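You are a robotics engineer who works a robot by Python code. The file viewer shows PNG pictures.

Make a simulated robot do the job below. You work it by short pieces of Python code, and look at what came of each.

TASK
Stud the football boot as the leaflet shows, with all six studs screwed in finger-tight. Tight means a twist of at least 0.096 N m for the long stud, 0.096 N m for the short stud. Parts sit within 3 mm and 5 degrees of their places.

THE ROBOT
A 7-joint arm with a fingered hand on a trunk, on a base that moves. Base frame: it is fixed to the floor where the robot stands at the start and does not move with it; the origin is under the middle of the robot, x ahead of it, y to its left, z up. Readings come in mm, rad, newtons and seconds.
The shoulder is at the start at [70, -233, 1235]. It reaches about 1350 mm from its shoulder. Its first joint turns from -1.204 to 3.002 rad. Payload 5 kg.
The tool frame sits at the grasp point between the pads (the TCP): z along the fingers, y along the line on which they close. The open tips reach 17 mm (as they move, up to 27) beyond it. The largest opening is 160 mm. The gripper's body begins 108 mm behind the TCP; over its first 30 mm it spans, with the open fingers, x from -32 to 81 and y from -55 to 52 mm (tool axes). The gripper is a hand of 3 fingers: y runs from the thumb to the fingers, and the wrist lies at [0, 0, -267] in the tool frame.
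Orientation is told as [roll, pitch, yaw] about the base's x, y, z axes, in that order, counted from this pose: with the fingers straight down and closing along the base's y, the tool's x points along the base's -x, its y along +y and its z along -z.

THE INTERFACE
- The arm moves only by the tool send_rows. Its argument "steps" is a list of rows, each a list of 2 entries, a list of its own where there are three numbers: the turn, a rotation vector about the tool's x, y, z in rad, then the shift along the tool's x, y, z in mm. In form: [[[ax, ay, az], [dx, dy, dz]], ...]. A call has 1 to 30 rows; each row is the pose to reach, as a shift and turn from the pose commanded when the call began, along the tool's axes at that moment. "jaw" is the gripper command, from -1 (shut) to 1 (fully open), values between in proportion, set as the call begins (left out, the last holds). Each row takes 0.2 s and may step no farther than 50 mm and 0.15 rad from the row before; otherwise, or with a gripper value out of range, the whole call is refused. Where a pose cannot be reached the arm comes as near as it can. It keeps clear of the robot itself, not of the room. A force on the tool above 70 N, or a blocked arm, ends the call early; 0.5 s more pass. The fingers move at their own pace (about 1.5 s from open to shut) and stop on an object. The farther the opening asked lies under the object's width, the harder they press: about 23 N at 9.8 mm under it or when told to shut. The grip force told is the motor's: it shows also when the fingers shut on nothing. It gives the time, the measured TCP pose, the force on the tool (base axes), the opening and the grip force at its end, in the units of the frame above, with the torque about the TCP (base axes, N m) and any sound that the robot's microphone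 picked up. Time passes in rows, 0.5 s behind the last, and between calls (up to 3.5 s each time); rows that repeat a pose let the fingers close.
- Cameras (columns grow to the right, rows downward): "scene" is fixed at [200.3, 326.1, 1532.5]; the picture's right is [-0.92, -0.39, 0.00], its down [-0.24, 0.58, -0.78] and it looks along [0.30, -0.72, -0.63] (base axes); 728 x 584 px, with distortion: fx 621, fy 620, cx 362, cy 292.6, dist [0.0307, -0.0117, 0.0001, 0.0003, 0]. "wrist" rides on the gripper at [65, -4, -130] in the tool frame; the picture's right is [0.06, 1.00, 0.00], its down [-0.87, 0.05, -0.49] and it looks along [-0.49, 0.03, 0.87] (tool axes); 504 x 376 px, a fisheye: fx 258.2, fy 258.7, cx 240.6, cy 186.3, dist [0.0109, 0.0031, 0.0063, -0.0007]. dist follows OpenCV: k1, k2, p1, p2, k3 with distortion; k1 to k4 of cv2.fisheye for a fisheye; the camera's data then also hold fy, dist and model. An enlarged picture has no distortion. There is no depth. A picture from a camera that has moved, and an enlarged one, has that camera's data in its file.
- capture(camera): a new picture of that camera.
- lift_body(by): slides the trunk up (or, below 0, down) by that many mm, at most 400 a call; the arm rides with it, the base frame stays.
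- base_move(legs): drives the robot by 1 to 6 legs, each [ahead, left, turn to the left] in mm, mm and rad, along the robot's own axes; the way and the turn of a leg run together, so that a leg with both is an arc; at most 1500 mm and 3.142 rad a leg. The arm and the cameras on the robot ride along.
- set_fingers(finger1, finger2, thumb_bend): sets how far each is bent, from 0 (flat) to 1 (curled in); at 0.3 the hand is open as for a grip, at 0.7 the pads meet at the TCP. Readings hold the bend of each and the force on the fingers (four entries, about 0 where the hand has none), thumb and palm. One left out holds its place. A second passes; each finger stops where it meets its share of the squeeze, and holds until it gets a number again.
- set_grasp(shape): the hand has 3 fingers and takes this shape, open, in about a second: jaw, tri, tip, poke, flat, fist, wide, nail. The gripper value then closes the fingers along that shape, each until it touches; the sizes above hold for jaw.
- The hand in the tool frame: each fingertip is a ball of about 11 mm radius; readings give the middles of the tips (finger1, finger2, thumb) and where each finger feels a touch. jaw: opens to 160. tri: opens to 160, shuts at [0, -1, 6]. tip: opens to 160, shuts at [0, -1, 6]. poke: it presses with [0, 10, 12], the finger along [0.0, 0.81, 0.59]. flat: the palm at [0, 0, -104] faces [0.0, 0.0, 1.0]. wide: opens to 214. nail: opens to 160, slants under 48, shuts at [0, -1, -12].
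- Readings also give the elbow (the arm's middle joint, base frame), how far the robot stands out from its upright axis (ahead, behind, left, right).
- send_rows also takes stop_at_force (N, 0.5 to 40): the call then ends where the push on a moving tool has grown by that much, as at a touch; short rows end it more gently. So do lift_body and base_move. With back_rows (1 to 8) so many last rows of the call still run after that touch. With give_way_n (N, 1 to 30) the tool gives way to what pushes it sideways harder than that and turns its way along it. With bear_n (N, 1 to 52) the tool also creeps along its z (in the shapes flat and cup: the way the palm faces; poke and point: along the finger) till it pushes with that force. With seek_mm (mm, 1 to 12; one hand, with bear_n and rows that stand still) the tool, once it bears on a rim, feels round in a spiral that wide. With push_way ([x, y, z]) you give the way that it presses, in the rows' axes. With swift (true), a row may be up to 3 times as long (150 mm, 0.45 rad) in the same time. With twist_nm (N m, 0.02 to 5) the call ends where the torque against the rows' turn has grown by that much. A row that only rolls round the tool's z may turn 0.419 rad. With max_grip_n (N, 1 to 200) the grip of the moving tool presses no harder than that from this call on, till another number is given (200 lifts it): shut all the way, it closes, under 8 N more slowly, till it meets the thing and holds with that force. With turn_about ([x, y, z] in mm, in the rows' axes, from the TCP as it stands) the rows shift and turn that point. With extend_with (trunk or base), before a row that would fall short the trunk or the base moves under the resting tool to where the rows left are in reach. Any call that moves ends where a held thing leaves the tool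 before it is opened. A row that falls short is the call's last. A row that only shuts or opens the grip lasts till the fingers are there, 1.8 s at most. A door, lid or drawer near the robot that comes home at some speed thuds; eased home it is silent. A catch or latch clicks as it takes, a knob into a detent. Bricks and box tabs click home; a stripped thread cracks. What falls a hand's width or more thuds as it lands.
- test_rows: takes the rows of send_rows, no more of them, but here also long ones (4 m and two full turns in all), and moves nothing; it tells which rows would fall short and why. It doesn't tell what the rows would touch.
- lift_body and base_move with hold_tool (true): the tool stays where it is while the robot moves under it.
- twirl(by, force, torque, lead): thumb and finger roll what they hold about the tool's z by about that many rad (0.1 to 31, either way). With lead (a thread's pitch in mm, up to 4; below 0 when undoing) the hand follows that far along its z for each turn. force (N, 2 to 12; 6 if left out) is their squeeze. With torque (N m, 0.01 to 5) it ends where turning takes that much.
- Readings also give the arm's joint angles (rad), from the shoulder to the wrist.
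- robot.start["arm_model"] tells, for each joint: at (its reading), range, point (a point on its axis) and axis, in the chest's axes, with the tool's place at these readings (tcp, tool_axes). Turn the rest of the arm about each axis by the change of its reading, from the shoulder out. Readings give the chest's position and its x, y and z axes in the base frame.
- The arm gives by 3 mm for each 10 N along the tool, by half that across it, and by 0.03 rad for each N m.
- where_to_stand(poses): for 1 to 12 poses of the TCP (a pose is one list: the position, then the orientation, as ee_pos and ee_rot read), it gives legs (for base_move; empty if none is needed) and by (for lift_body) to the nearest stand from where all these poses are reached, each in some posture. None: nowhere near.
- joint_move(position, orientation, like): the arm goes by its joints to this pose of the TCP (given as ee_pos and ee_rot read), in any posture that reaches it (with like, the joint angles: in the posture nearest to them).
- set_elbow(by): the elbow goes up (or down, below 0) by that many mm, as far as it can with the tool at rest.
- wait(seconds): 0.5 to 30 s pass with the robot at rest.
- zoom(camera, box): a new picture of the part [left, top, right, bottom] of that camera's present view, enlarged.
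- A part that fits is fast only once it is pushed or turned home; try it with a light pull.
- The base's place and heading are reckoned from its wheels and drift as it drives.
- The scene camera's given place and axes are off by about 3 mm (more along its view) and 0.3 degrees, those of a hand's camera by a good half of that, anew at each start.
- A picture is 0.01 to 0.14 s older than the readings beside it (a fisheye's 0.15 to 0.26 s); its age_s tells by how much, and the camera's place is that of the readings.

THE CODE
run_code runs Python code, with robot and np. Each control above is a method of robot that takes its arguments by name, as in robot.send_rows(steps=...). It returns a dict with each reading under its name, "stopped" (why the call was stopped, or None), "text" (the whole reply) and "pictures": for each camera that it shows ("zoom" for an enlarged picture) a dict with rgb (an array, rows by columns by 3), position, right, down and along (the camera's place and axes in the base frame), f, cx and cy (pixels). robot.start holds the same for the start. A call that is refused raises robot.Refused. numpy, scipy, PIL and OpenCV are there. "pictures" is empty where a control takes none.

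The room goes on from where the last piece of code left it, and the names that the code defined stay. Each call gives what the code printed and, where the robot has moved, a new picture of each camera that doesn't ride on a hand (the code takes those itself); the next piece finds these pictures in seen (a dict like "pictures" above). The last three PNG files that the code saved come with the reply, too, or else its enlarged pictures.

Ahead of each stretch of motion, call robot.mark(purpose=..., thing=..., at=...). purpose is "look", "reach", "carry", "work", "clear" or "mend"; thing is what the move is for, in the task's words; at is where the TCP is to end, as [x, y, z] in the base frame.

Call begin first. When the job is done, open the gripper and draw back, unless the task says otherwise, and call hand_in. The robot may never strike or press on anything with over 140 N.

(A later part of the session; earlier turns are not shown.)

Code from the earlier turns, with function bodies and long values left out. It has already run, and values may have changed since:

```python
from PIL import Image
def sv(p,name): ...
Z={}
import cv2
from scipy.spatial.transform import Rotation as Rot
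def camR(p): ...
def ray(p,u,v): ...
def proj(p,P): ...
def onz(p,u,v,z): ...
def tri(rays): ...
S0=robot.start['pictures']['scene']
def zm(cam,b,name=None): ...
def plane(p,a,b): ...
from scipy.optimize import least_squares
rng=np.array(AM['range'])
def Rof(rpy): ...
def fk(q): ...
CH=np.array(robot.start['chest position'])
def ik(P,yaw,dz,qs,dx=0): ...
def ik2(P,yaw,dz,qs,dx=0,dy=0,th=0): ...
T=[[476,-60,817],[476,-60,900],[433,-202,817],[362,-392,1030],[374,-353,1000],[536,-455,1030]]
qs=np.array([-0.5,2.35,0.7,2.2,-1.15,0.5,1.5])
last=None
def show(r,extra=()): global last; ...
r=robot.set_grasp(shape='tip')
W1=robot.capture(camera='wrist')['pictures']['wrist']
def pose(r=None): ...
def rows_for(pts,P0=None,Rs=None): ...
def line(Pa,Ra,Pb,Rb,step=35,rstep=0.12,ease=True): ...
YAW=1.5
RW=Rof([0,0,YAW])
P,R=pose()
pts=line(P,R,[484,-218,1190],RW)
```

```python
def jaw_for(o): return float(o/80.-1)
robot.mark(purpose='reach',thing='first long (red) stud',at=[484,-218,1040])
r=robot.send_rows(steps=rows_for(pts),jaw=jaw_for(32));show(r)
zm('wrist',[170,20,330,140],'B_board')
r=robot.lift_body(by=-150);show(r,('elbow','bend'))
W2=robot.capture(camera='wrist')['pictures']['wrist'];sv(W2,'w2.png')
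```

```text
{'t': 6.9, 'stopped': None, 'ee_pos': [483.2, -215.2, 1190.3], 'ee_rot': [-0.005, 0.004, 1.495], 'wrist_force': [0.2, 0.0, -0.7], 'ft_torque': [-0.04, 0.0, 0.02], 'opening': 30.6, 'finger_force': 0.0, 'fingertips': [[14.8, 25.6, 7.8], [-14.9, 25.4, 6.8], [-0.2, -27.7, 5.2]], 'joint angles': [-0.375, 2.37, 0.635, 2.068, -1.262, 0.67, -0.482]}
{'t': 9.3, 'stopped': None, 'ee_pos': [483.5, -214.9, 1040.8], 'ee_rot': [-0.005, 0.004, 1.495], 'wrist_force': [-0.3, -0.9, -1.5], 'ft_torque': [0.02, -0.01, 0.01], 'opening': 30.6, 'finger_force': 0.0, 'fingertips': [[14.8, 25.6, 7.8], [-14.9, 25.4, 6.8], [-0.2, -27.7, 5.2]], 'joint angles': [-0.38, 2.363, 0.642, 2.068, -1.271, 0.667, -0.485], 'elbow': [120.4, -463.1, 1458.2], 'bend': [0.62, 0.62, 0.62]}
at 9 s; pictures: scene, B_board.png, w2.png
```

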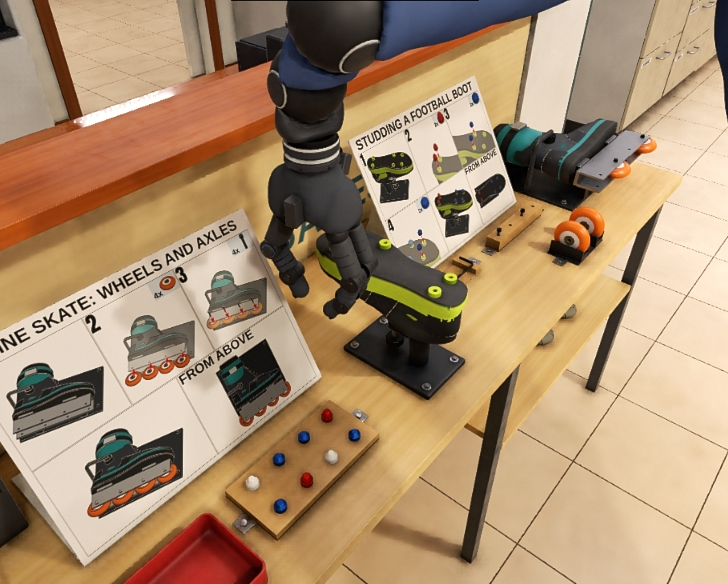

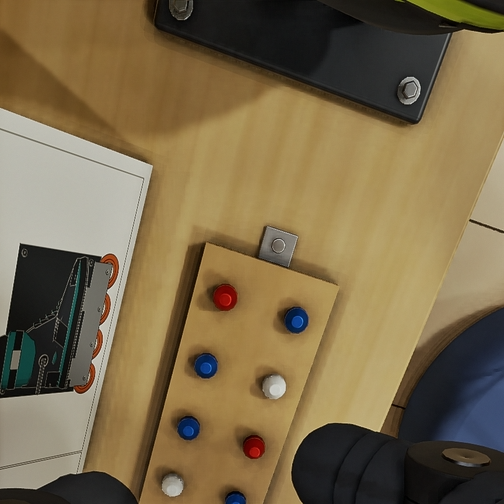

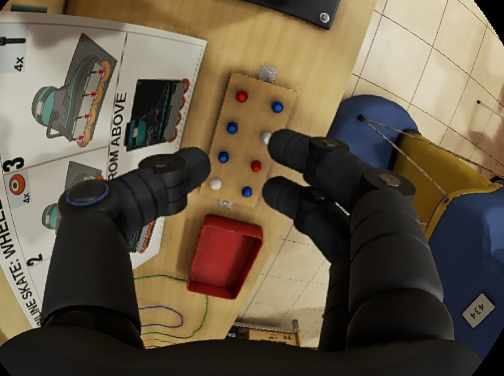

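```python
zm('wrist',[200,70,300,170],'C_board')
from scipy.spatial import ConvexHull
from scipy import ndimage as ndi
def cmask(rgb,col):
    a=np.asarray(rgb).astype(float);r,g,b=a[...,0],a[...,1],a[...,2]
    if col=='r': m=(r>2.6*g)&(r>2.2*b)&(r>35)
    elif col=='b': m=(b>1.25*r)&(b>1.15*g)&(b>20)&(b>r+12)
    elif col=='g': m=(g>1.0*r)&(g>1.8*b)&(g>55)
    return ndi.binary_fill_holes(ndi.binary_closing(m,iterations=2))
def projN(p,P):
    c=(np.asarray(P,float)-np.array(p['position'],float))@camR(p)
    return np.c_[p['f']*c[:,0]/c[:,2]+p['cx'],p.get('fy',p['f'])*c[:,1]/c[:,2]+p['cy']]
th=np.linspace(0,2*np.pi,48,endpoint=False)
def circ(r,z): return np.c_[r*np.cos(th),r*np.sin(th),np.full_like(th,z)]
HT={'r':17.5,'b':13.}
def studpts(col,h=None): return np.r_[circ(8.7,0),circ(8.7,7),circ(4,h or HT[col])]
def polyc(uv):
    h=uv[ConvexHull(uv).vertices];x,y=h.T;x1,y1=np.roll(x,-1),np.roll(y,-1);c=x*y1-x1*y;A=c.sum()/2
    return np.array([((x+x1)*c).sum(),((y+y1)*c).sum()])/(6*A),abs(A)
def blob(p,col,uv,maxd=40):
    m=cmask(p['rgb'],col);lab,n=ndi.label(m);best=None
    for i in range(1,n+1):
        ys,xs=np.nonzero(lab==i)
        if len(xs)<60: continue
        if xs.min()==0 or ys.min()==0 or xs.max()==m.shape[1]-1 or ys.max()==m.shape[0]-1: continue
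        pts=np.r_[np.c_[xs-.5,ys],np.c_[xs+.5,ys],np.c_[xs,ys-.5],np.c_[xs,ys+.5]]
        c,A=polyc(pts);d=np.linalg.norm(c-uv)
        if d<maxd and (best is None or d<best[0]): best=(d,c,A)
    return best
ST={'r1':[484.4,-218.2],'b1':[498.5,-170.1],'b2':[513.1,-123.5],'b3':[432.9,-201.9],'r2':[462.1,-108.7],'b4':[475.6,-59.8]}
OBS=[]
def add_studs(n,names=None):
    p=Z[n]
    for k in names or ST:
        c,A=polyc(projN(p,studpts(k[0])+[*ST[k][:2],799.5]))
        b=blob(p,k[0],c)
        if b and 0.8<b[2]/A<1.25: OBS.append((n,k,b[1]));print(n,k,(b[1]-c).round(1),round(b[2]/A,2))
for n in ['studs','A_board','B_board','C_board']: add_studs(n)
print({k:v for k,v in Z['C_board'].items() if k!='rgb'})
```

```text
studs r1 [-5.9  0.7] 1.02
studs b1 [-6.8 -1.6] 0.85
studs b2 [-8.2  1.5] 0.88
studs b3 [-4.9 -0.3] 0.88
studs r2 [-8.2  5.2] 1.03
studs b4 [-9.4  1.8] 0.87
A_board r1 [ 1.7 -4.3] 0.99
A_board b1 [ 0.1 -3.5] 0.95
A_board b2 [ 2.3 -2.9] 0.95
A_board b3 [ 0.7 -5.7] 0.9
A_board r2 [ 4.7 -3.1] 0.98
A_board b4 [ 1.6 -1.1] 0.9
B_board r1 [5.2 1.2] 0.98
B_board b1 [4.4 0.4] 0.89
B_board b2 [4.2 1.5] 0.85
B_board b3 [5.3 0.9] 0.89
B_board r2 [4.5 2.8] 0.98
C_board r1 [ 9.7 -4.4] 1.0
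C_board b1 [ 7.8 -5.1] 0.88
C_board b2 [ 6.9 -3.1] 0.84
C_board b3 [ 9.2 -4.8] 0.9
{'position': array([ 480.6, -279.6, 1172.2]), 'right': array([-1.   ,  0.011, -0.005]), 'down': array([0.008, 0.873, 0.487]), 'along': array([ 0.01 ,  0.487, -0.873]), 'f': 1179.2, 'cx': 204.1, 'cy': 578.1, 'age_s': 0.212}
at 9 s; pictures: C_board.png
```

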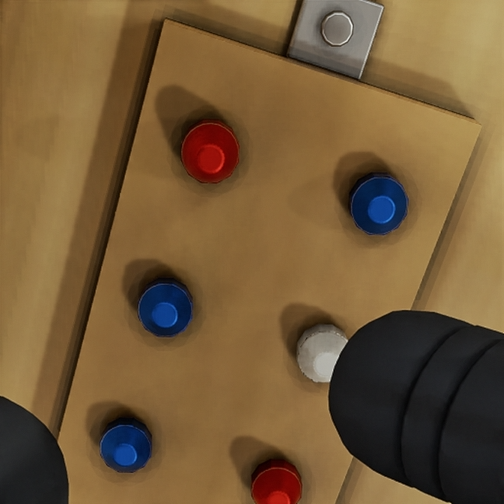

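```python
p=zm('scene',[235,140,395,330],'hand')
P,R=pose()
im=np.array(p['rgb']).astype(np.uint8).copy()
for t in last['fingertips']+[[0,0,0]]:
    uv=projN(p,[P+R@np.array(t)])[0];d=(P+R@np.array(t)-p['position'])@p['along']
    cv2.circle(im,tuple(int(x) for x in uv),int(11*p['f']/d) if any(t) else 2,(0,255,0),1)
Image.fromarray(im).save('hand.png')
```

```text
at 9 s; pictures: hand.png
```

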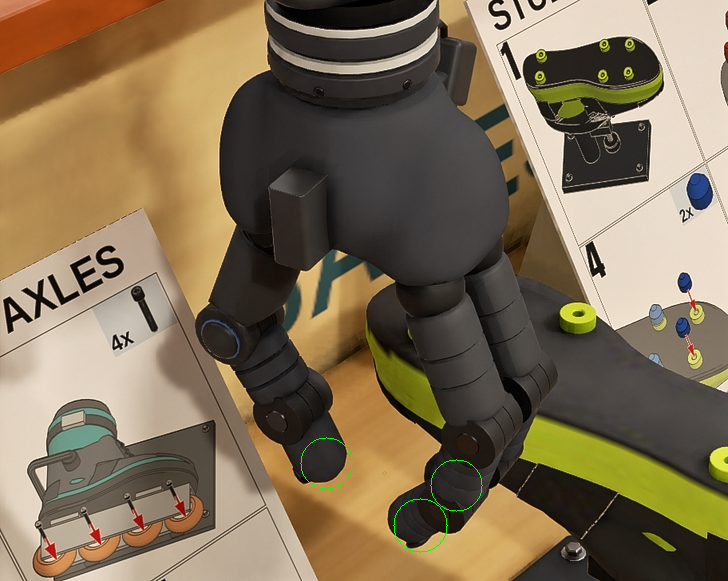

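```python
def on_toolx(p,uv,x,r=None):
    P,R=pose(r);o,d=ray(p,*uv);o=R.T@(o-P);d=R.T@d;return o+d*(x-o[0])/d[0]
print('knuckle f2',on_toolx(p,(467,441),-28),'tip',on_toolx(p,(414,517),-15),'nail',on_toolx(p,(410,543),-15))
print('thumb knuckle',on_toolx(p,(278,418),-13),'tip',on_toolx(p,(322,458),0),'nail',on_toolx(p,(303,478),0), 'mid',on_toolx(p,(222,336),-14))
def cmask(rgb,col):
    a=np.asarray(rgb).astype(float);r,g,b=a[...,0],a[...,1],a[...,2]
    if col=='r': m=(r>2.6*g)&(r>2.2*b)&(r>35)
    elif col=='b': m=(b>0.85*r)&ndi.binary_dilation((b>1.5*r)&(b>r+20),iterations=5)
    elif col=='g': m=(g>1.0*r)&(g>1.8*b)&(g>55)
    return ndi.binary_fill_holes(ndi.binary_closing(m,iterations=2))
OBS=[]
for n in ['studs','A_board','B_board','C_board']: add_studs(n)
```

```text
knuckle f2 [-28.     54.398 -56.359] tip [-15.     22.471   3.411] nail [-15.     20.111  18.329]
thumb knuckle [-13.    -41.293 -23.006] tip [  0.    -30.11    3.041] nail [  0.    -40.581  17.831] mid [-14.    -64.146 -56.955]
studs r1 [-5.9  0.7] 1.02
studs b1 [-6.9 -1.5] 0.93
studs b2 [-8.2  1.7] 0.96
studs b3 [-5. -0.] 0.95
studs r2 [-8.2  5.2] 1.03
studs b4 [-9.5  1.7] 0.96
A_board r1 [ 1.7 -4.3] 0.99
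A_board b1 [ 0.3 -3.4] 1.02
A_board b2 [ 2.2 -2.9] 1.02
A_board b3 [ 0.6 -5.4] 0.97
A_board r2 [ 4.7 -3.1] 0.98
A_board b4 [ 1.4 -0.7] 0.97
B_board r1 [5.2 1.2] 0.98
B_board b1 [4.4 0.5] 0.98
B_board b2 [4.2 1.7] 0.96
B_board b3 [5.3 0.7] 0.99
B_board r2 [4.5 2.8] 0.98
C_board r1 [ 9.7 -4.4] 1.0
C_board b1 [ 7.7 -5.9] 0.97
C_board b2 [ 7.1 -4.3] 0.96
C_board b3 [ 8.8 -5.3] 0.98
at 9 s; pictures: none, as the robot has not moved
```

```python
def smooth(wps,Ra,Rb,step=38,rstep=0.12,nmin=2):
    # flowing path through waypoints (corner-cut), eased at both ends
    W=[np.array(w,float) for w in wps]
    for _ in range(3):
        if len(W)<3: break
        N=[W[0]]
        for i in range(1,len(W)-1):
            a,b,c=W[i-1],W[i],W[i+1]
            la,lc=np.linalg.norm(a-b),np.linalg.norm(c-b)
            N+= [b+(a-b)*min(0.25,25/la),b+(c-b)*min(0.25,25/lc)]
        W=N+[W[-1]]
    W=np.array(W);s=np.r_[0,np.cumsum(np.linalg.norm(np.diff(W,axis=0),axis=1))]
    rv=Rot.from_matrix(Ra.T@Rb).as_rotvec()
    n=max(nmin,int(np.ceil(1.25*max(s[-1]/step,np.linalg.norm(rv)/rstep))))
    t=np.arange(1,n+1)/n;a=0.2
    u=np.where(t<a,t*t/(2*a*(1-a)),np.where(t>1-a,1-(1-t)**2/(2*a*(1-a)),(t-a/2)/(1-a)))
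    return [(np.array([np.interp(x*s[-1],s,W[:,k]) for k in range(3)]),Ra@Rot.from_rotvec(rv*x).as_matrix()) for x in u]
def go(wps,Rb=None,step=38,nmin=2,quiet=False,**kw):
    global last
    P,R=pose();Rb=RW if Rb is None else Rb
    r=robot.send_rows(steps=rows_for(smooth([P]+list(wps),R,Rb,step,nmin=nmin)),**kw)
    if quiet: last=r
    else: show(r)
    return r
def wz(Pw,half,name):
    w=robot.capture(camera='wrist')['pictures']['wrist'];u,v=proj(w,Pw)
    return zm('wrist',[max(0,u-half),max(0,v-half),min(504,u+half),min(376,v+half)],name)
def sz(Pw,half,name):
    u,v=proj(S0,Pw)
    return zm('scene',[max(0,u-half*1.25),max(0,v-half),min(728,u+half*1.25),min(584,v+half)],name)
robot.mark(purpose='reach',thing='first long (red) stud',at=[482,-219,817])
r=go([[482.5,-219.3,860]],jaw=jaw_for(27))
wz([481.5,-219.3,808],42,'D_r1');add_studs('D_r1')
wz([481.5,-190,808],95,'D_board');add_studs('D_board')
```

```text
{'t': 10.9, 'stopped': None, 'ee_pos': [481.4, -219.9, 859.4], 'ee_rot': [0.004, -0.002, 1.506], 'wrist_force': [0.3, 0.6, 0.5], 'ft_torque': [0.03, -0.01, -0.02], 'opening': 26.6, 'finger_force': 0.0, 'fingertips': [[15.0, 24.9, 7.0], [-14.6, 23.6, 6.6], [-0.4, -26.0, 4.5]], 'joint angles': [-0.609, 2.299, 0.579, 2.176, -1.096, 0.377, -0.387]}
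D_r1 r1 [24.5  1.4] 0.97
D_board r1 [10.3  0.7] 0.96
D_board b1 [ 8.2 -1.9] 0.9
D_board b2 [ 7.5 -0.9] 0.86
D_board r2 [6.9 0.3] 0.89
at 11 s; pictures: scene, D_r1.png, D_board.png
```

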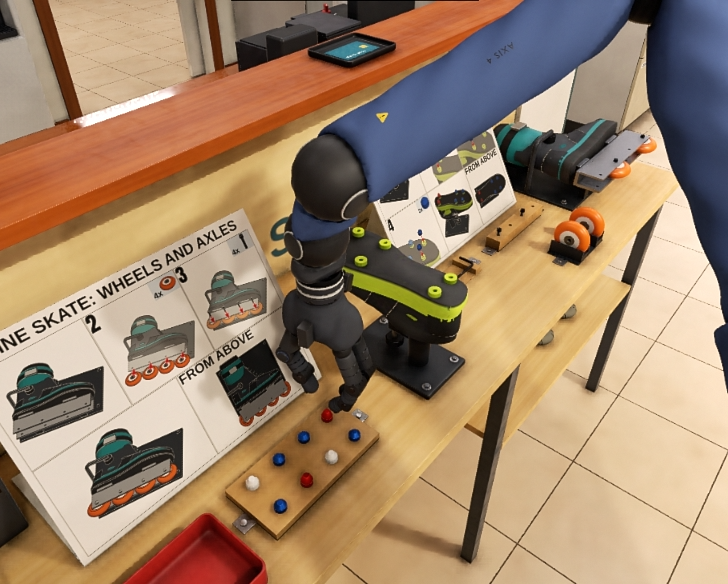

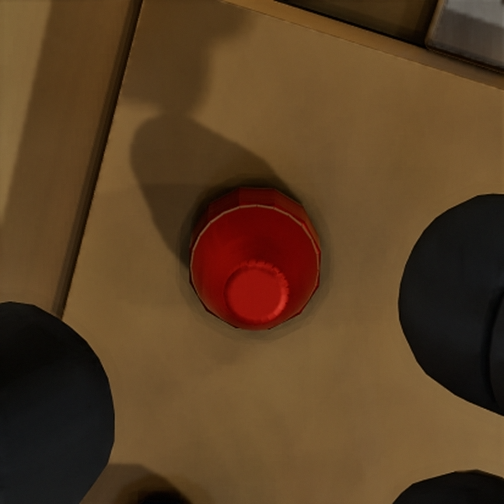

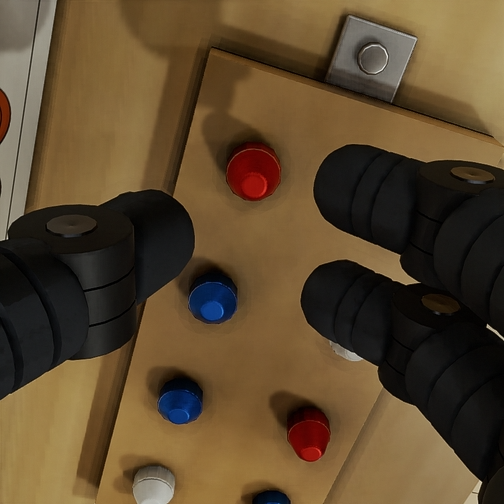

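```python
def corr(p,x):
    # x: 3 shift (camera axes, mm), 3 turn (camera axes, rad)
    M=camR(p);q=dict(p);q['position']=np.array(p['position'],float)+M@x[:3];M2=M@Rot.from_rotvec(x[3:6]).as_matrix()
    q['right'],q['down'],q['along']=M2.T;return q
def isscene(p): return abs(p['position'][0]-200.3)<0.01 and abs(p['position'][2]-1532.5)<0.01
def sph(p,C,r):
    o=np.array(p['position'],float);d=C-o;L=np.linalg.norm(d);d/=L
    a=np.cross(d,[0.3,0.5,0.1]);a/=np.linalg.norm(a);b=np.cross(d,a)
    rr=r*np.sqrt(1-r*r/L/L);c=C-d*r*r/L
    return projN(p,c+rr*(np.outer(np.cos(th),a)+np.outer(np.sin(th),b)))
def overlay(p,curves,name,sc=2):
    im=cv2.resize(np.array(p['rgb']).astype(np.uint8),None,fx=sc,fy=sc,interpolation=cv2.INTER_CUBIC)
    im=(255*(im/255.)**0.7).astype(np.uint8)
    for c in curves:
        for u,v in c: cv2.circle(im,(int(round((u+.5)*sc-.5)),int(round((v+.5)*sc-.5))),1,(0,255,255),-1)
    Image.fromarray(im).save(name)
P,R=pose();pD=Z['D_board'];lastD=last
overlay(pD,[sph(pD,P+R@np.array(t),11) for t in last['fingertips']],'o.png')
names=list(ST)
def res(x):
    cw,cs,zb=x[:6],x[6:12],x[12];S=x[13:].reshape(-1,2);out=[]
    for n,k,uv in OBS:
        p=Z[n];q=corr(p,cs if isscene(p) else cw);Pk=np.r_[S[names.index(k)],zb]
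        c,_=polyc(projN(q,studpts(k[0])+Pk));d=np.linalg.norm(Pk-q['position'])
        out+=list((c-uv)*d/p['f']/(0.2+d*0.0008))
    return np.r_[out,cw[:3]/1.7,cw[3:]/0.003,cs[:3]/4,cs[3:]/0.006]
x0=np.r_[np.zeros(12),799.5,np.array([ST[k] for k in names]).ravel()]
s=least_squares(res,x0,x_scale=np.r_[1,1,1,.002,.002,.002,1,1,1,.002,.002,.002,np.ones(13)])
print(s.x[:6],s.x[6:12],s.x[12]);print(dict(zip(names,s.x[13:].reshape(-1,2))));print(s.fun.round(1))
```

```text
[-0.457  0.265 -0.485  0.001 -0.001 -0.   ] [ 1.497 -0.034  1.461 -0.001  0.004 -0.   ] 799.0814870583004
{'r1': array([ 481.883, -218.368]), 'b1': array([ 496.433, -171.093]), 'b2': array([ 511.11 , -123.751]), 'b3': array([ 430.354, -202.927]), 'r2': array([ 459.847, -107.61 ]), 'b4': array([474.456, -60.026])}
[-0.1  0.3  0.2  0.5  0.2 -0.2 -0.  -0.  -0.1 -0.3 -0.1 -0.2  0.4 -0.1 -0.   0.1 -0.4 -0.1 -0.3  0.5  0.1 -0.4  0.1 -0.1 -0.5 -0.8 -0.5 -1.4 -0.5
 -1.8 -0.8 -1.8 -0.7 -1.2  0.9  3.2  0.9  2.3  0.9  2.7  1.3  1.8 -0.2 -1.2 -0.3 -1.2 -0.4 -1.  -0.5 -0.4  0.1  0.9 -0.3  0.2 -0.3  0.4 -0.3 -0.1
  0.4 -0.   0.4 -0.1  0.6 -0. ]
at 11 s; pictures: o.png
```

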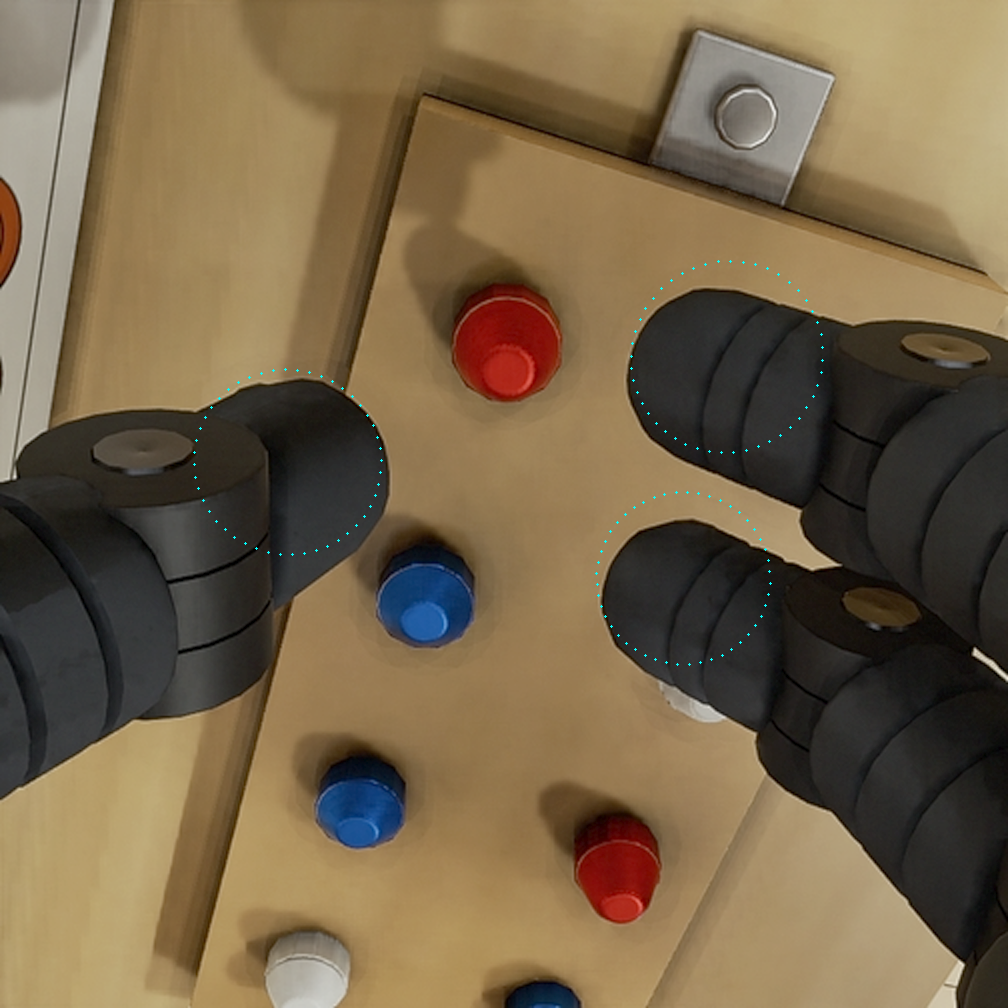

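```python
CW=s.x[:6].copy();CS=s.x[6:12].copy();ZB=799.1
for k,v in zip(names,s.x[13:].reshape(-1,2)): ST[k]=list(v)
def locate_stud(n,k,zb=None):
    p=corr(Z[n],CW);zb=ZB if zb is None else zb
    c,A=polyc(projN(p,studpts(k[0])+[*ST[k][:2],zb]));b=blob(Z[n],k[0],c,80)
    f=lambda x: polyc(projN(p,studpts(k[0])+[x[0],x[1],zb]))[0]-b[1]
    x=least_squares(f,ST[k][:2]).x
    return x,b[2]/A
xy,a=locate_stud('D_r1','r1');print(xy,a)
OFF=np.array([0,2.,0])
tgt=np.r_[xy,0]-RW@OFF
r=go([[tgt[0],tgt[1],822]],step=20)
def straight(dst,per,Rb=None,**kw):
    P,R=pose();Rb=R if Rb is None else Rb
    r=robot.send_rows(steps=rows_for(line(P,R,dst,Rb,step=per)),**kw);show(r,('finger forces',));return r
r=straight([tgt[0],tgt[1],812],0.8,Rb=RW,stop_at_force=2.5)
print(r['text'])
wz([xy[0],xy[1],808],50,'E_r1');sz([xy[0],xy[1],815],45,'Es')
```

```text
[ 481.823 -217.953] 0.9822525093532619
{'t': 11.8, 'stopped': None, 'ee_pos': [483.4, -218.1, 823.0], 'ee_rot': [-0.004, 0.001, 1.497], 'wrist_force': [0.5, -0.5, 0.0], 'ft_torque': [0.01, 0.04, 0.0], 'opening': 26.6, 'finger_force': 0.0, 'fingertips': [[15.0, 24.9, 7.0], [-14.6, 23.6, 6.6], [-0.4, -26.0, 4.5]], 'joint angles': [-0.665, 2.3, 0.564, 2.182, -1.054, 0.307, -0.367]}
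{'t': 15.2, 'stopped': "stopped in row 14: the force on the tool changed by as much as was asked; the commanded pose now lies on the row's line, as far along as the tool got", 'ee_pos': [485.3, -217.4, 812.6], 'ee_rot': [0.008, 0.004, 1.497], 'wrist_force': [-0.4, 0.0, 1.1], 'ft_torque': [0.03, 0.04, 0.0], 'opening': 26.6, 'finger_force': 0.0, 'fingertips': [[15.0, 24.9, 7.0], [-14.6, 24.3, 6.6], [-0.4, -26.0, 4.5]], 'joint angles': [-0.693, 2.302, 0.572, 2.173, -1.054, 0.3, -0.368], 'finger forces': [0.4, 1.1, 0.1, 0.1, 0.0, 0.1]}
t: 15.2
ee_pos: [485.3, -217.4, 812.6]
ee_rot: [0.008, 0.004, 1.497]
wrist_force: [-0.4, 0.0, 1.1]
ft_torque: [0.03, 0.04, 0.0]
opening: 26.6
finger_force: 0.0
shape: tip
bend: [0.63, 0.63, 0.63]
finger forces: [0.4, 1.1, 0.1, 0.1, 0.0, 0.1]
fingertips: [[15.0, 24.9, 7.0], [-14.6, 24.3, 6.6], [-0.4, -26.0, 4.5]]
touch: [[10.5, 22.1, 19.0], [-17.1, 22.1, 18.8], -]
joint angles: [-0.693, 2.302, 0.572, 2.173, -1.054, 0.3, -0.368]
elbow: [215.8, -487.7, 1368.9]
joints allow a turn about the tool's z of: [3.316, -2.618]
trunk travel left (down, up): [-475.0, 465.0]
robot x, y, heading: [-131.8, 149.9, -0.001]
stands out: [696.0, 280.0, 280.0, 744.0]
chest position: [-128.0, 141.9, 1084.1]
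chest axes: [[1.0, 0.0019, -0.0034], [-0.0019, 1.0, 0.0047], [0.0034, -0.0047, 1.0]]
stopped in row 14: the force on the tool changed by as much as was asked; the commanded pose now lies on the row's line, as far along as the tool got
at 15 s; pictures: scene, E_r1.png, Es.png
```

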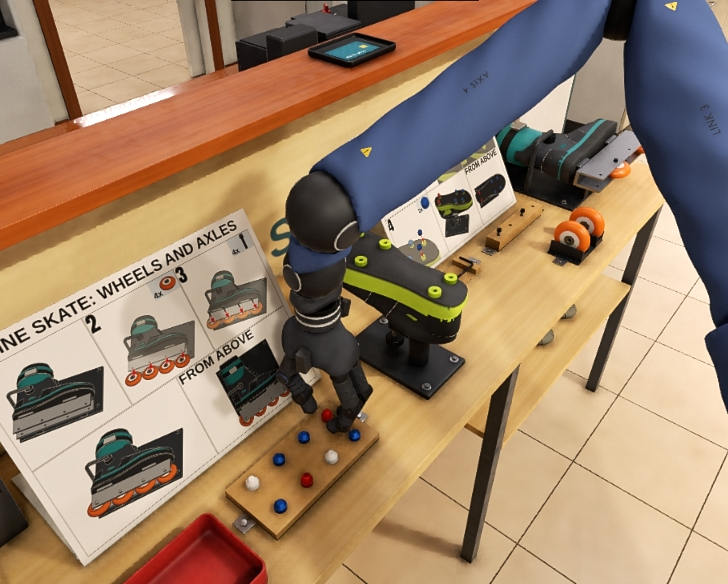

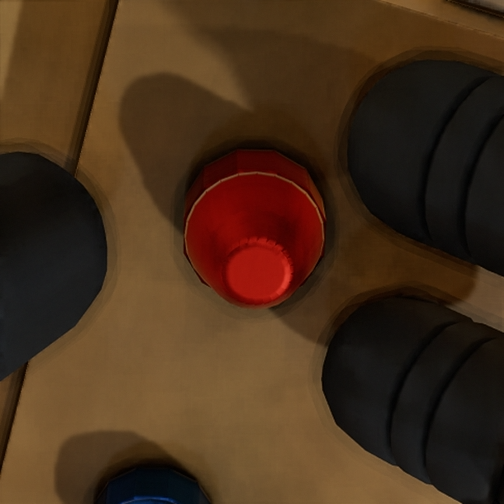

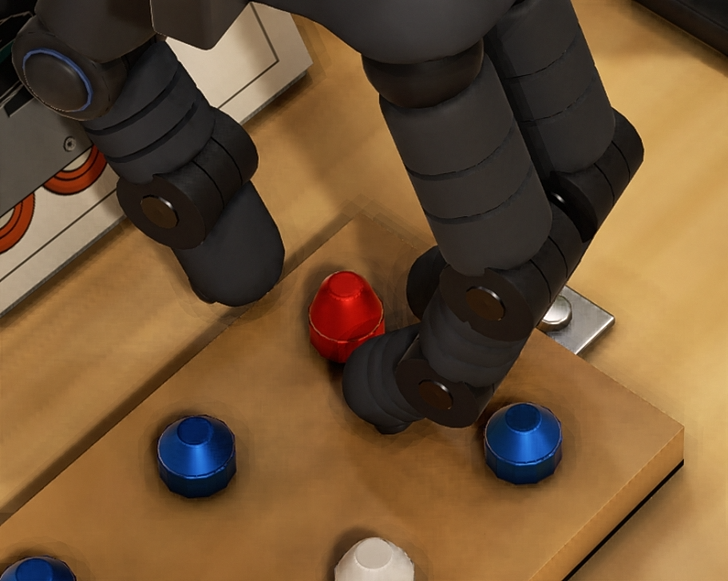

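```python
def edgepts(p,col,uv):
    m=cmask(p['rgb'],col);lab,n=ndi.label(m);l=lab[int(uv[1]),int(uv[0])]
    ys,xs=np.nonzero(lab==l);pts=np.r_[np.c_[xs-.5,ys],np.c_[xs+.5,ys],np.c_[xs,ys-.5],np.c_[xs,ys+.5]]
    return pts
P,R=pose();lastE=last
for zb in (799.1,796,793.7):
    print(zb,[locate_stud(n,'r1',zb) for n in ('C_board','D_r1','E_r1')])
xy,_=locate_stud('E_r1','r1');print('in tool',R.T@(np.r_[xy,ZB]-P))
q=corr(Z['E_r1'],CW)
overlay(q,[projN(q,studpts('r')+[*xy,ZB])]+[sph(q,P+R@np.array(t),11) for t in last['fingertips']],'o.png')
q=corr(Z['Es'],CS)
overlay(q,[projN(q,studpts('r')+[*xy,ZB])]+[sph(q,P+R@np.array(t),11) for t in last['fingertips']]+[projN(q,[P+R@np.array(t) for t in ([10.5,22.1,19],[-17.1,22.1,18.8])])],'o2.png')
```

```text
799.1 [(array([ 482.294, -219.787]), np.float64(1.0032432337382438)), (array([ 481.823, -217.953]), np.float64(0.9822525093532619)), (array([ 481.9  , -219.534]), np.float64(0.9975470358036519))]
796 [(array([ 482.304, -219.286]), np.float64(1.0186452677888491)), (array([ 481.829, -216.88 ]), np.float64(1.0093790530807902)), (array([ 481.835, -218.162]), np.float64(1.0357659998995619))]
793.7 [(array([ 482.312, -218.914]), np.float64(1.0301483998628338)), (array([ 481.833, -216.084]), np.float64(1.0297439590627129)), (array([ 481.786, -217.144]), np.float64(1.0643780355625254))]
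in tool [ 2.325  3.125 13.535]
at 15 s; pictures: o.png, o2.png
```

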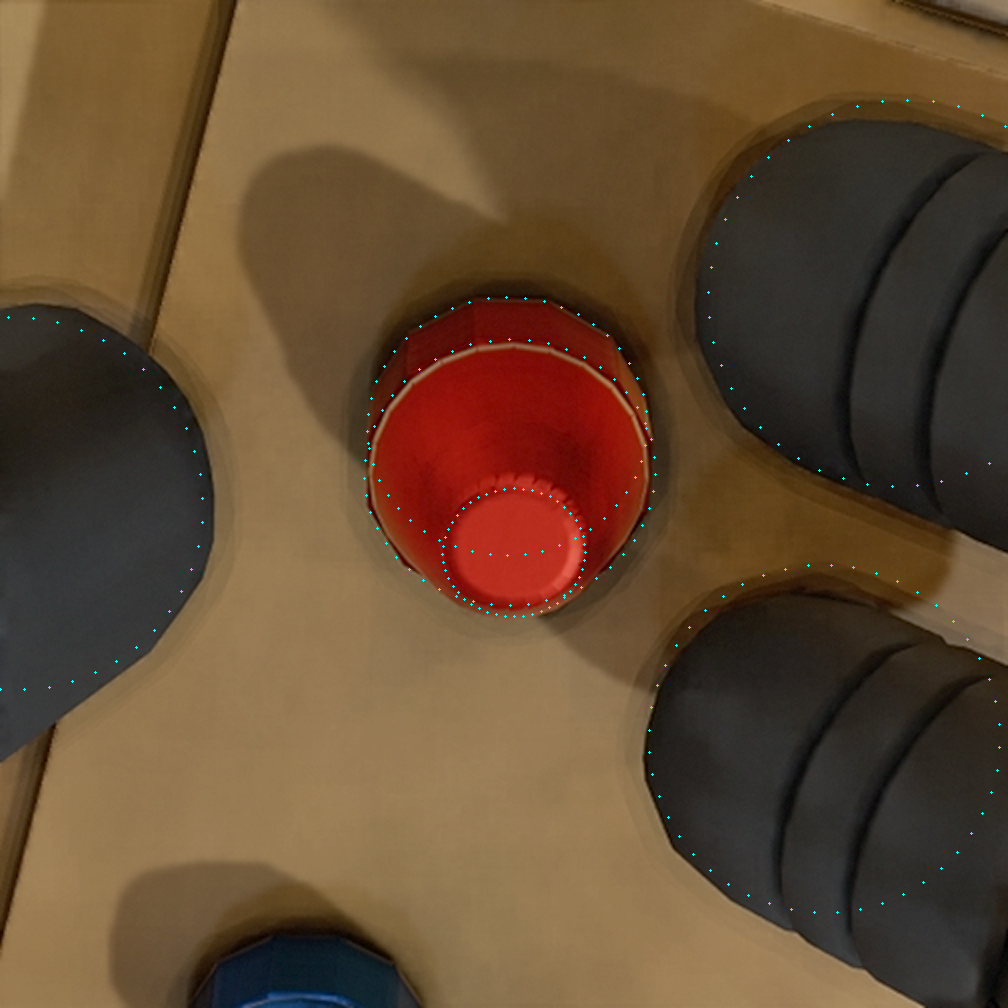

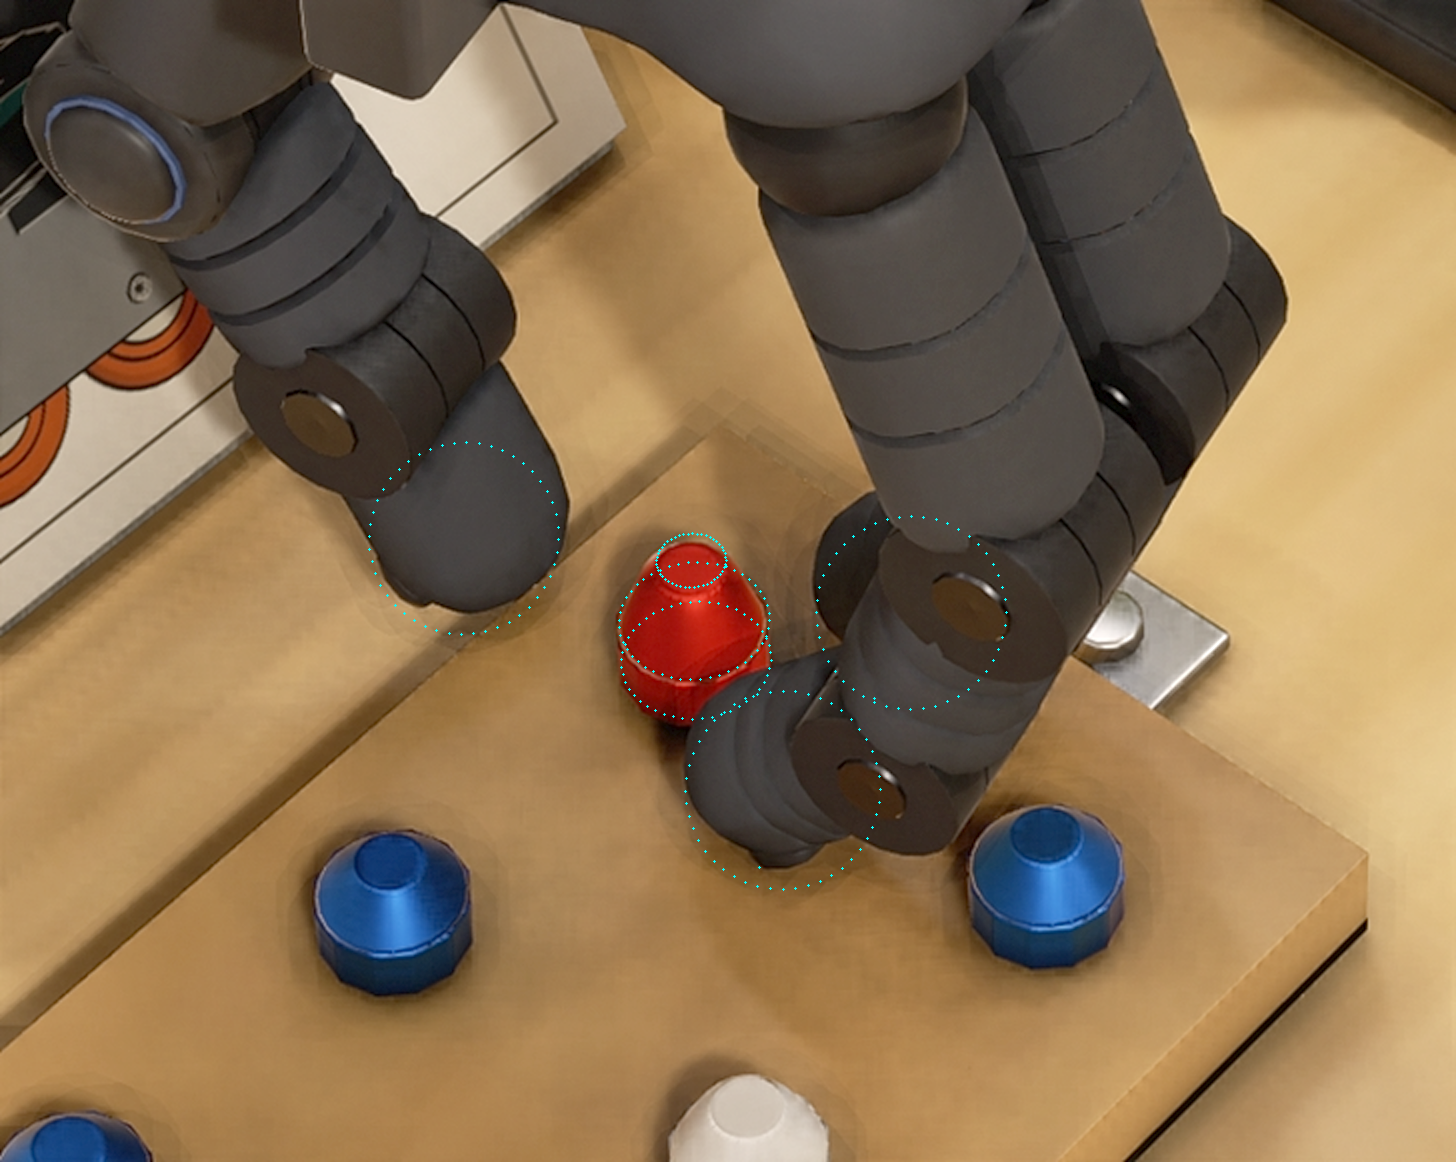

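```python
EST=[np.array([484.4,-217.9,812.6]),Rof([0.004,0.001,1.5])]
def upd(r,K=0.35):
    P,R=pose(r)
    EST[0]=EST[0]+K*(P-EST[0]);EST[1]=EST[1]@Rot.from_rotvec(K*Rot.from_matrix(EST[1].T@R).as_rotvec()).as_matrix()
def send(pts,K=0.35,quiet=False,**kw):
    global last
    r=robot.send_rows(steps=rows_for(pts,*EST),**kw);last=r
    if r['stopped'] or 'bear_n' in kw or 'give_way_n' in kw:
        P,R=pose(r);EST[0]=P;EST[1]=R
    else:
        EST[0]=np.array(pts[-1][0],float);EST[1]=pts[-1][1];upd(r,K)
    if not quiet: show(r,('finger forces',))
    return r
def go(wps,Rb=None,step=38,nmin=2,hold=0,**kw):
    pts=smooth([EST[0]]+list(wps),EST[1],RW if Rb is None else Rb,step,nmin=nmin)
    return send(pts+[pts[-1]]*hold,**kw)
robot.mark(purpose='reach',thing='first long (red) stud',at=[483,-220,813])
tg=EST[0]+EST[1]@np.array([2.2,1.0,-0.5])
r=send([(tg,RW)]*6,jaw=-1,max_grip_n=9);print(r['text'])
wz([xy[0],xy[1],808],50,'F_r1');sz([xy[0],xy[1],815],45,'Fs')
```

```text
{'t': 16.9, 'stopped': None, 'ee_pos': [483.3, -218.4, 813.9], 'ee_rot': [-0.001, 0.0, 1.497], 'wrist_force': [1.7, 0.6, 1.2], 'ft_torque': [0.02, -0.01, -0.02], 'opening': 1.1, 'finger_force': 6.1, 'fingertips': [[14.8, 8.3, 6.4], [-16.1, 10.9, 6.8], [0.3, -12.7, 5.1]], 'joint angles': [-0.686, 2.292, 0.569, 2.18, -1.054, 0.293, -0.372], 'finger forces': [2.1, 3.2, 0.0, 0.0, 5.4, 0.0]}
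t: 16.9
ee_pos: [483.3, -218.4, 813.9]
ee_rot: [-0.001, 0.0, 1.497]
wrist_force: [1.7, 0.6, 1.2]
mean force: [0.21, 0.0, 0.76]
ft_torque: [0.02, -0.01, -0.02]
opening: 1.1
finger_force: 6.1
shape: tip
bend: [0.71, 0.7, 0.69]
finger forces: [2.1, 3.2, 0.0, 0.0, 5.4, 0.0]
fingertips: [[14.8, 8.3, 6.4], [-16.1, 10.9, 6.8], [0.3, -12.7, 5.1]]
touch: [[6.6, 6.2, 9.3], [-7.7, 6.2, 10.2], [-0.2, -3.8, 8.5]]
joint angles: [-0.686, 2.292, 0.569, 2.18, -1.054, 0.293, -0.372]
elbow: [206.1, -495.0, 1366.1]
joints allow a turn about the tool's z of: [3.316, -2.618]
trunk travel left (down, up): [-475.0, 465.0]
robot x, y, heading: [-131.8, 149.9, -0.001]
stands out: [686.0, 280.0, 280.0, 748.0]
chest position: [-127.9, 141.9, 1084.1]
chest axes: [[1.0, 0.0019, -0.0035], [-0.0019, 1.0, 0.0047], [0.0035, -0.0047, 1.0]]
at 17 s; pictures: scene, F_r1.png, Fs.png
```

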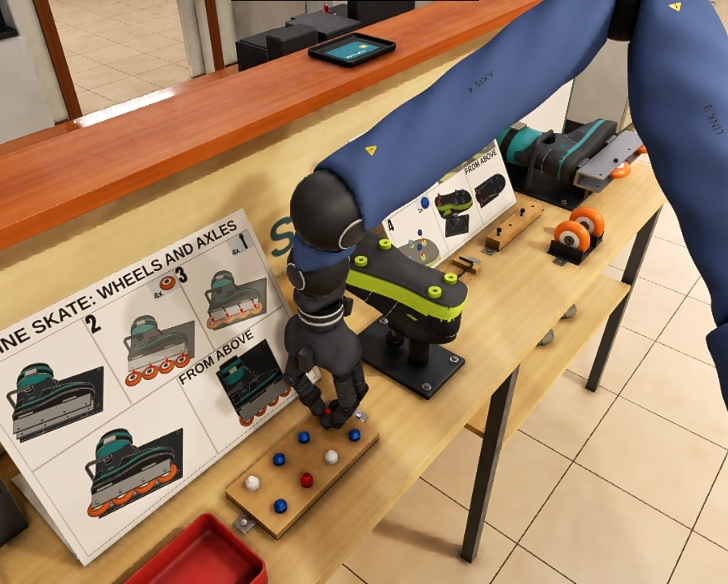

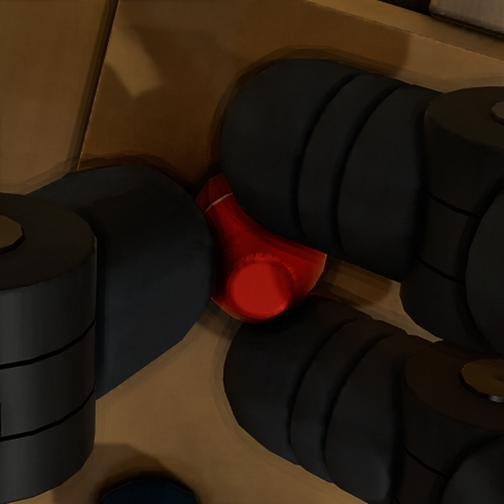

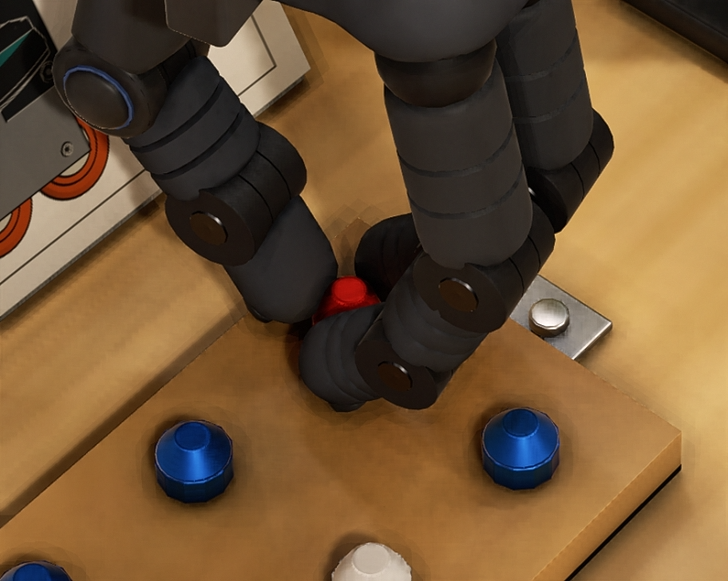

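```python
robot.mark(purpose='carry',thing='first long (red) stud',at=[483,-220,840])
P=EST[0].copy()
r=send([(P+[0,0,d],RW) for d in (0,0,2,5,10,16,22,26)],jaw=-1,max_grip_n=12);print(r['text'])
wz(EST[0]-[0,0,6],50,'G_r1');sz(EST[0]-[0,0,20],45,'Gs')
```

```text
{'t': 18.8, 'stopped': 'stopped in row 8: the held thing left the tool; the commanded pose is now the measured one', 'ee_pos': [482.3, -219.9, 826.8], 'ee_rot': [-0.001, 0.0, 1.497], 'wrist_force': [-0.5, -0.6, -0.5], 'ft_torque': [-0.01, 0.01, 0.01], 'opening': 0.4, 'finger_force': 10.8, 'fingertips': [[14.8, 5.4, 5.6], [-14.5, 4.5, 4.6], [-0.1, -7.2, 2.8]], 'joint angles': [-0.66, 2.292, 0.567, 2.182, -1.065, 0.316, -0.374], 'finger forces': [0.1, 0.0, 0.0, 0.1, 0.0, 0.0]}
t: 18.8
ee_pos: [482.3, -219.9, 826.8]
ee_rot: [-0.001, 0.0, 1.497]
wrist_force: [-0.5, -0.6, -0.5]
ft_torque: [-0.01, 0.01, 0.01]
opening: 0.4
finger_force: 10.8
shape: tip
bend: [0.72, 0.72, 0.71]
finger forces: [0.1, 0.0, 0.0, 0.1, 0.0, 0.0]
fingertips: [[14.8, 5.4, 5.6], [-14.5, 4.5, 4.6], [-0.1, -7.2, 2.8]]
joint angles: [-0.66, 2.292, 0.567, 2.182, -1.065, 0.316, -0.374]
elbow: [199.1, -493.7, 1371.7]
joints allow a turn about the tool's z of: [3.316, -2.618]
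trunk travel left (down, up): [-475.0, 465.0]
robot x, y, heading: [-131.8, 149.9, -0.001]
stands out: [682.0, 280.0, 280.0, 748.0]
chest position: [-127.8, 141.7, 1084.1]
chest axes: [[1.0, 0.0019, -0.0036], [-0.0019, 1.0, 0.0049], [0.0036, -0.0049, 1.0]]
stopped in row 8: the held thing left the tool; the commanded pose is now the measured one
at 19 s; pictures: scene, G_r1.png, Gs.png
```

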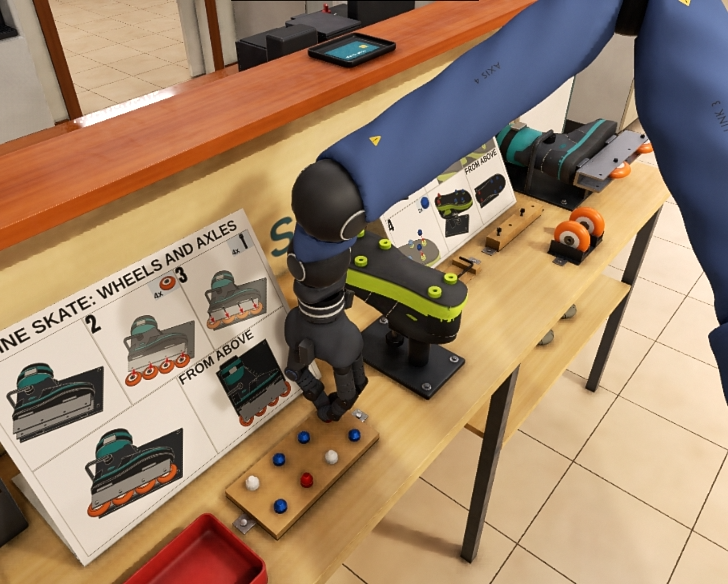

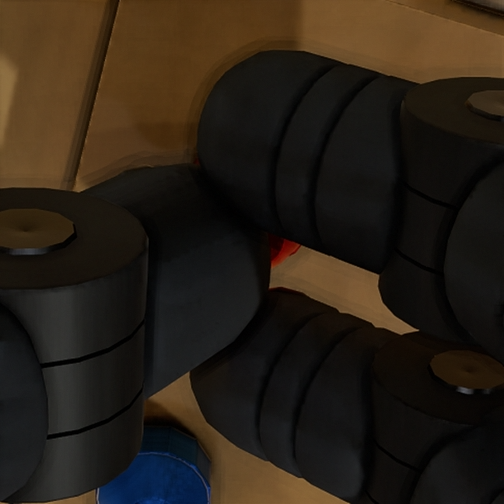

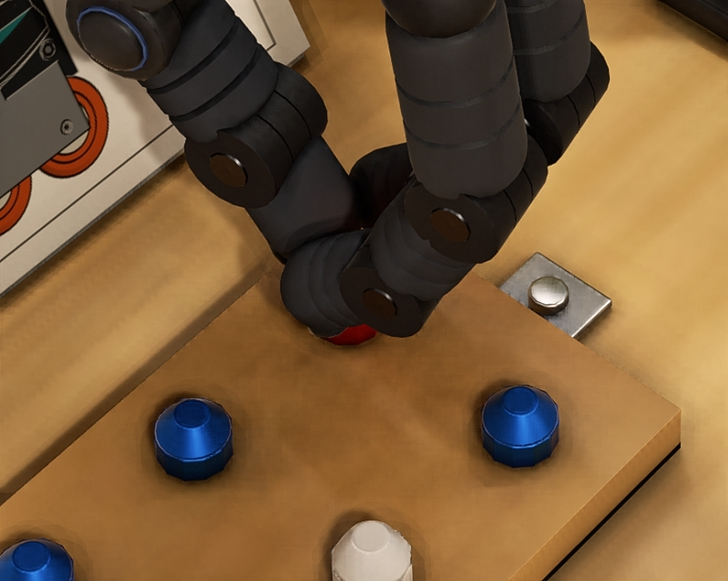

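```python
robot.mark(purpose='mend',thing='first long (red) stud',at=[476,-220,885])
r=go([[482,-220,850],[476,-220,885]],jaw=jaw_for(60))
r=robot.set_grasp(shape='nail');show(r)
robot.mark(purpose='reach',thing='first long (red) stud',at=[484,-220,840])
r=go([[484,-220,850]],jaw=jaw_for(27),hold=4);print(r['text'])
wz([482,-215,820],80,'H_r1');sz([482,-219,840],55,'Hs')
```

```text
{'t': 19.8, 'stopped': None, 'ee_pos': [477.5, -220.1, 885.4], 'ee_rot': [-0.001, -0.002, 1.497], 'wrist_force': [0.3, 0.3, 0.1], 'ft_torque': [0.02, 0.02, -0.01], 'opening': 59.0, 'finger_force': 0.1, 'fingertips': [[15.1, 39.9, 5.8], [-15.2, 40.0, 6.2], [0.3, -40.6, 4.9]], 'joint angles': [-0.557, 2.297, 0.576, 2.18, -1.115, 0.414, -0.384], 'finger forces': [0.1, 0.0, 0.0, 0.1, 0.0, 0.1]}
{'t': 20.7, 'stopped': None, 'ee_pos': [477.3, -219.4, 885.9], 'ee_rot': [-0.001, 0.0, 1.497], 'wrist_force': [1.1, 0.3, 0.7], 'ft_torque': [0.01, -0.02, 0.02], 'opening': 159.1, 'finger_force': 0.0, 'fingertips': [[15.0, 87.2, 6.8], [-14.7, 88.2, 7.3], [0.7, -88.7, 5.8]], 'joint angles': [-0.557, 2.299, 0.578, 2.182, -1.115, 0.414, -0.384]}
{'t': 22.4, 'stopped': None, 'ee_pos': [484.8, -220.9, 849.4], 'ee_rot': [-0.001, 0.0, 1.497], 'wrist_force': [-0.1, -0.5, -0.9], 'ft_torque': [-0.01, 0.0, -0.01], 'opening': 67.1, 'finger_force': 0.0, 'fingertips': [[14.6, 33.6, -7.9], [-14.9, 36.0, -7.0], [-0.8, -52.0, 4.9]], 'joint angles': [-0.623, 2.295, 0.571, 2.173, -1.084, 0.356, -0.384], 'finger forces': [0.0, 0.0, 0.1, 0.0, 0.1, 0.1]}
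t: 22.4
ee_pos: [484.8, -220.9, 849.4]
ee_rot: [-0.001, 0.0, 1.497]
wrist_force: [-0.1, -0.5, -0.9]
mean force: [0.19, 0.09, 0.09]
ft_torque: [-0.01, 0.0, -0.01]
opening: 67.1
finger_force: 0.0
shape: nail
bend: [0.61, 0.6, 0.5]
finger forces: [0.0, 0.0, 0.1, 0.0, 0.1, 0.1]
fingertips: [[14.6, 33.6, -7.9], [-14.9, 36.0, -7.0], [-0.8, -52.0, 4.9]]
joint angles: [-0.623, 2.295, 0.571, 2.173, -1.084, 0.356, -0.384]
elbow: [191.1, -493.1, 1381.8]
joints allow a turn about the tool's z of: [3.316, -2.618]
trunk travel left (down, up): [-475.0, 465.0]
robot x, y, heading: [-131.8, 149.9, -0.001]
stands out: [708.0, 280.0, 280.0, 746.0]
chest position: [-128.0, 141.8, 1084.0]
chest axes: [[1.0, 0.002, -0.0034], [-0.0019, 1.0, 0.0047], [0.0034, -0.0047, 1.0]]
at 23 s; pictures: scene, H_r1.png, Hs.png
```

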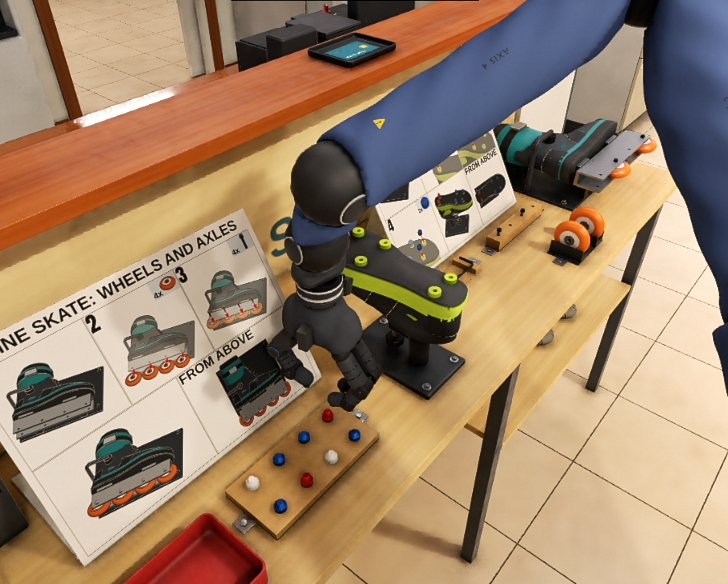

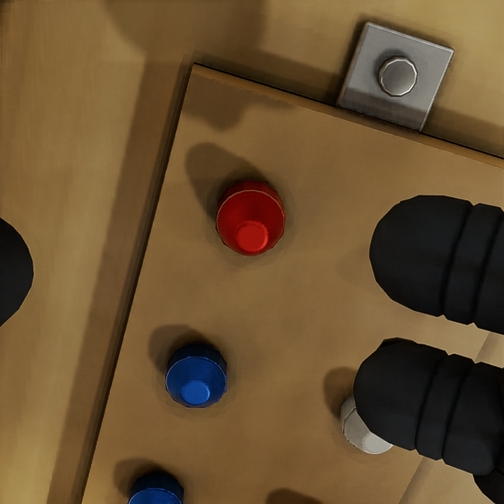

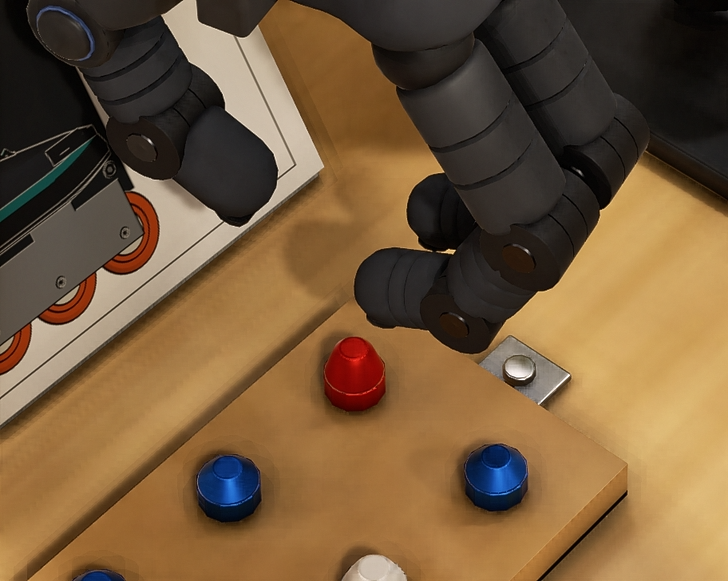

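```python
r=robot.wait(seconds=0.5);show(r,('bend',))
wz([482,-215,830],110,'H_r1');sz([482,-219,850],60,'Hs')
```

```text
{'t': 23.7, 'stopped': None, 'ee_pos': [484.8, -220.9, 849.4], 'ee_rot': [-0.001, 0.0, 1.497], 'wrist_force': [0.3, 0.0, 0.1], 'ft_torque': [0.01, 0.01, 0.0], 'opening': 28.1, 'finger_force': 0.0, 'fingertips': [[14.5, 23.4, -11.9], [-15.2, 23.9, -11.8], [0.0, -25.4, -12.9]], 'joint angles': [-0.623, 2.295, 0.571, 2.173, -1.084, 0.356, -0.384], 'bend': [0.68, 0.69, 0.54]}
at 24 s; pictures: scene, H_r1.png, Hs.png
```

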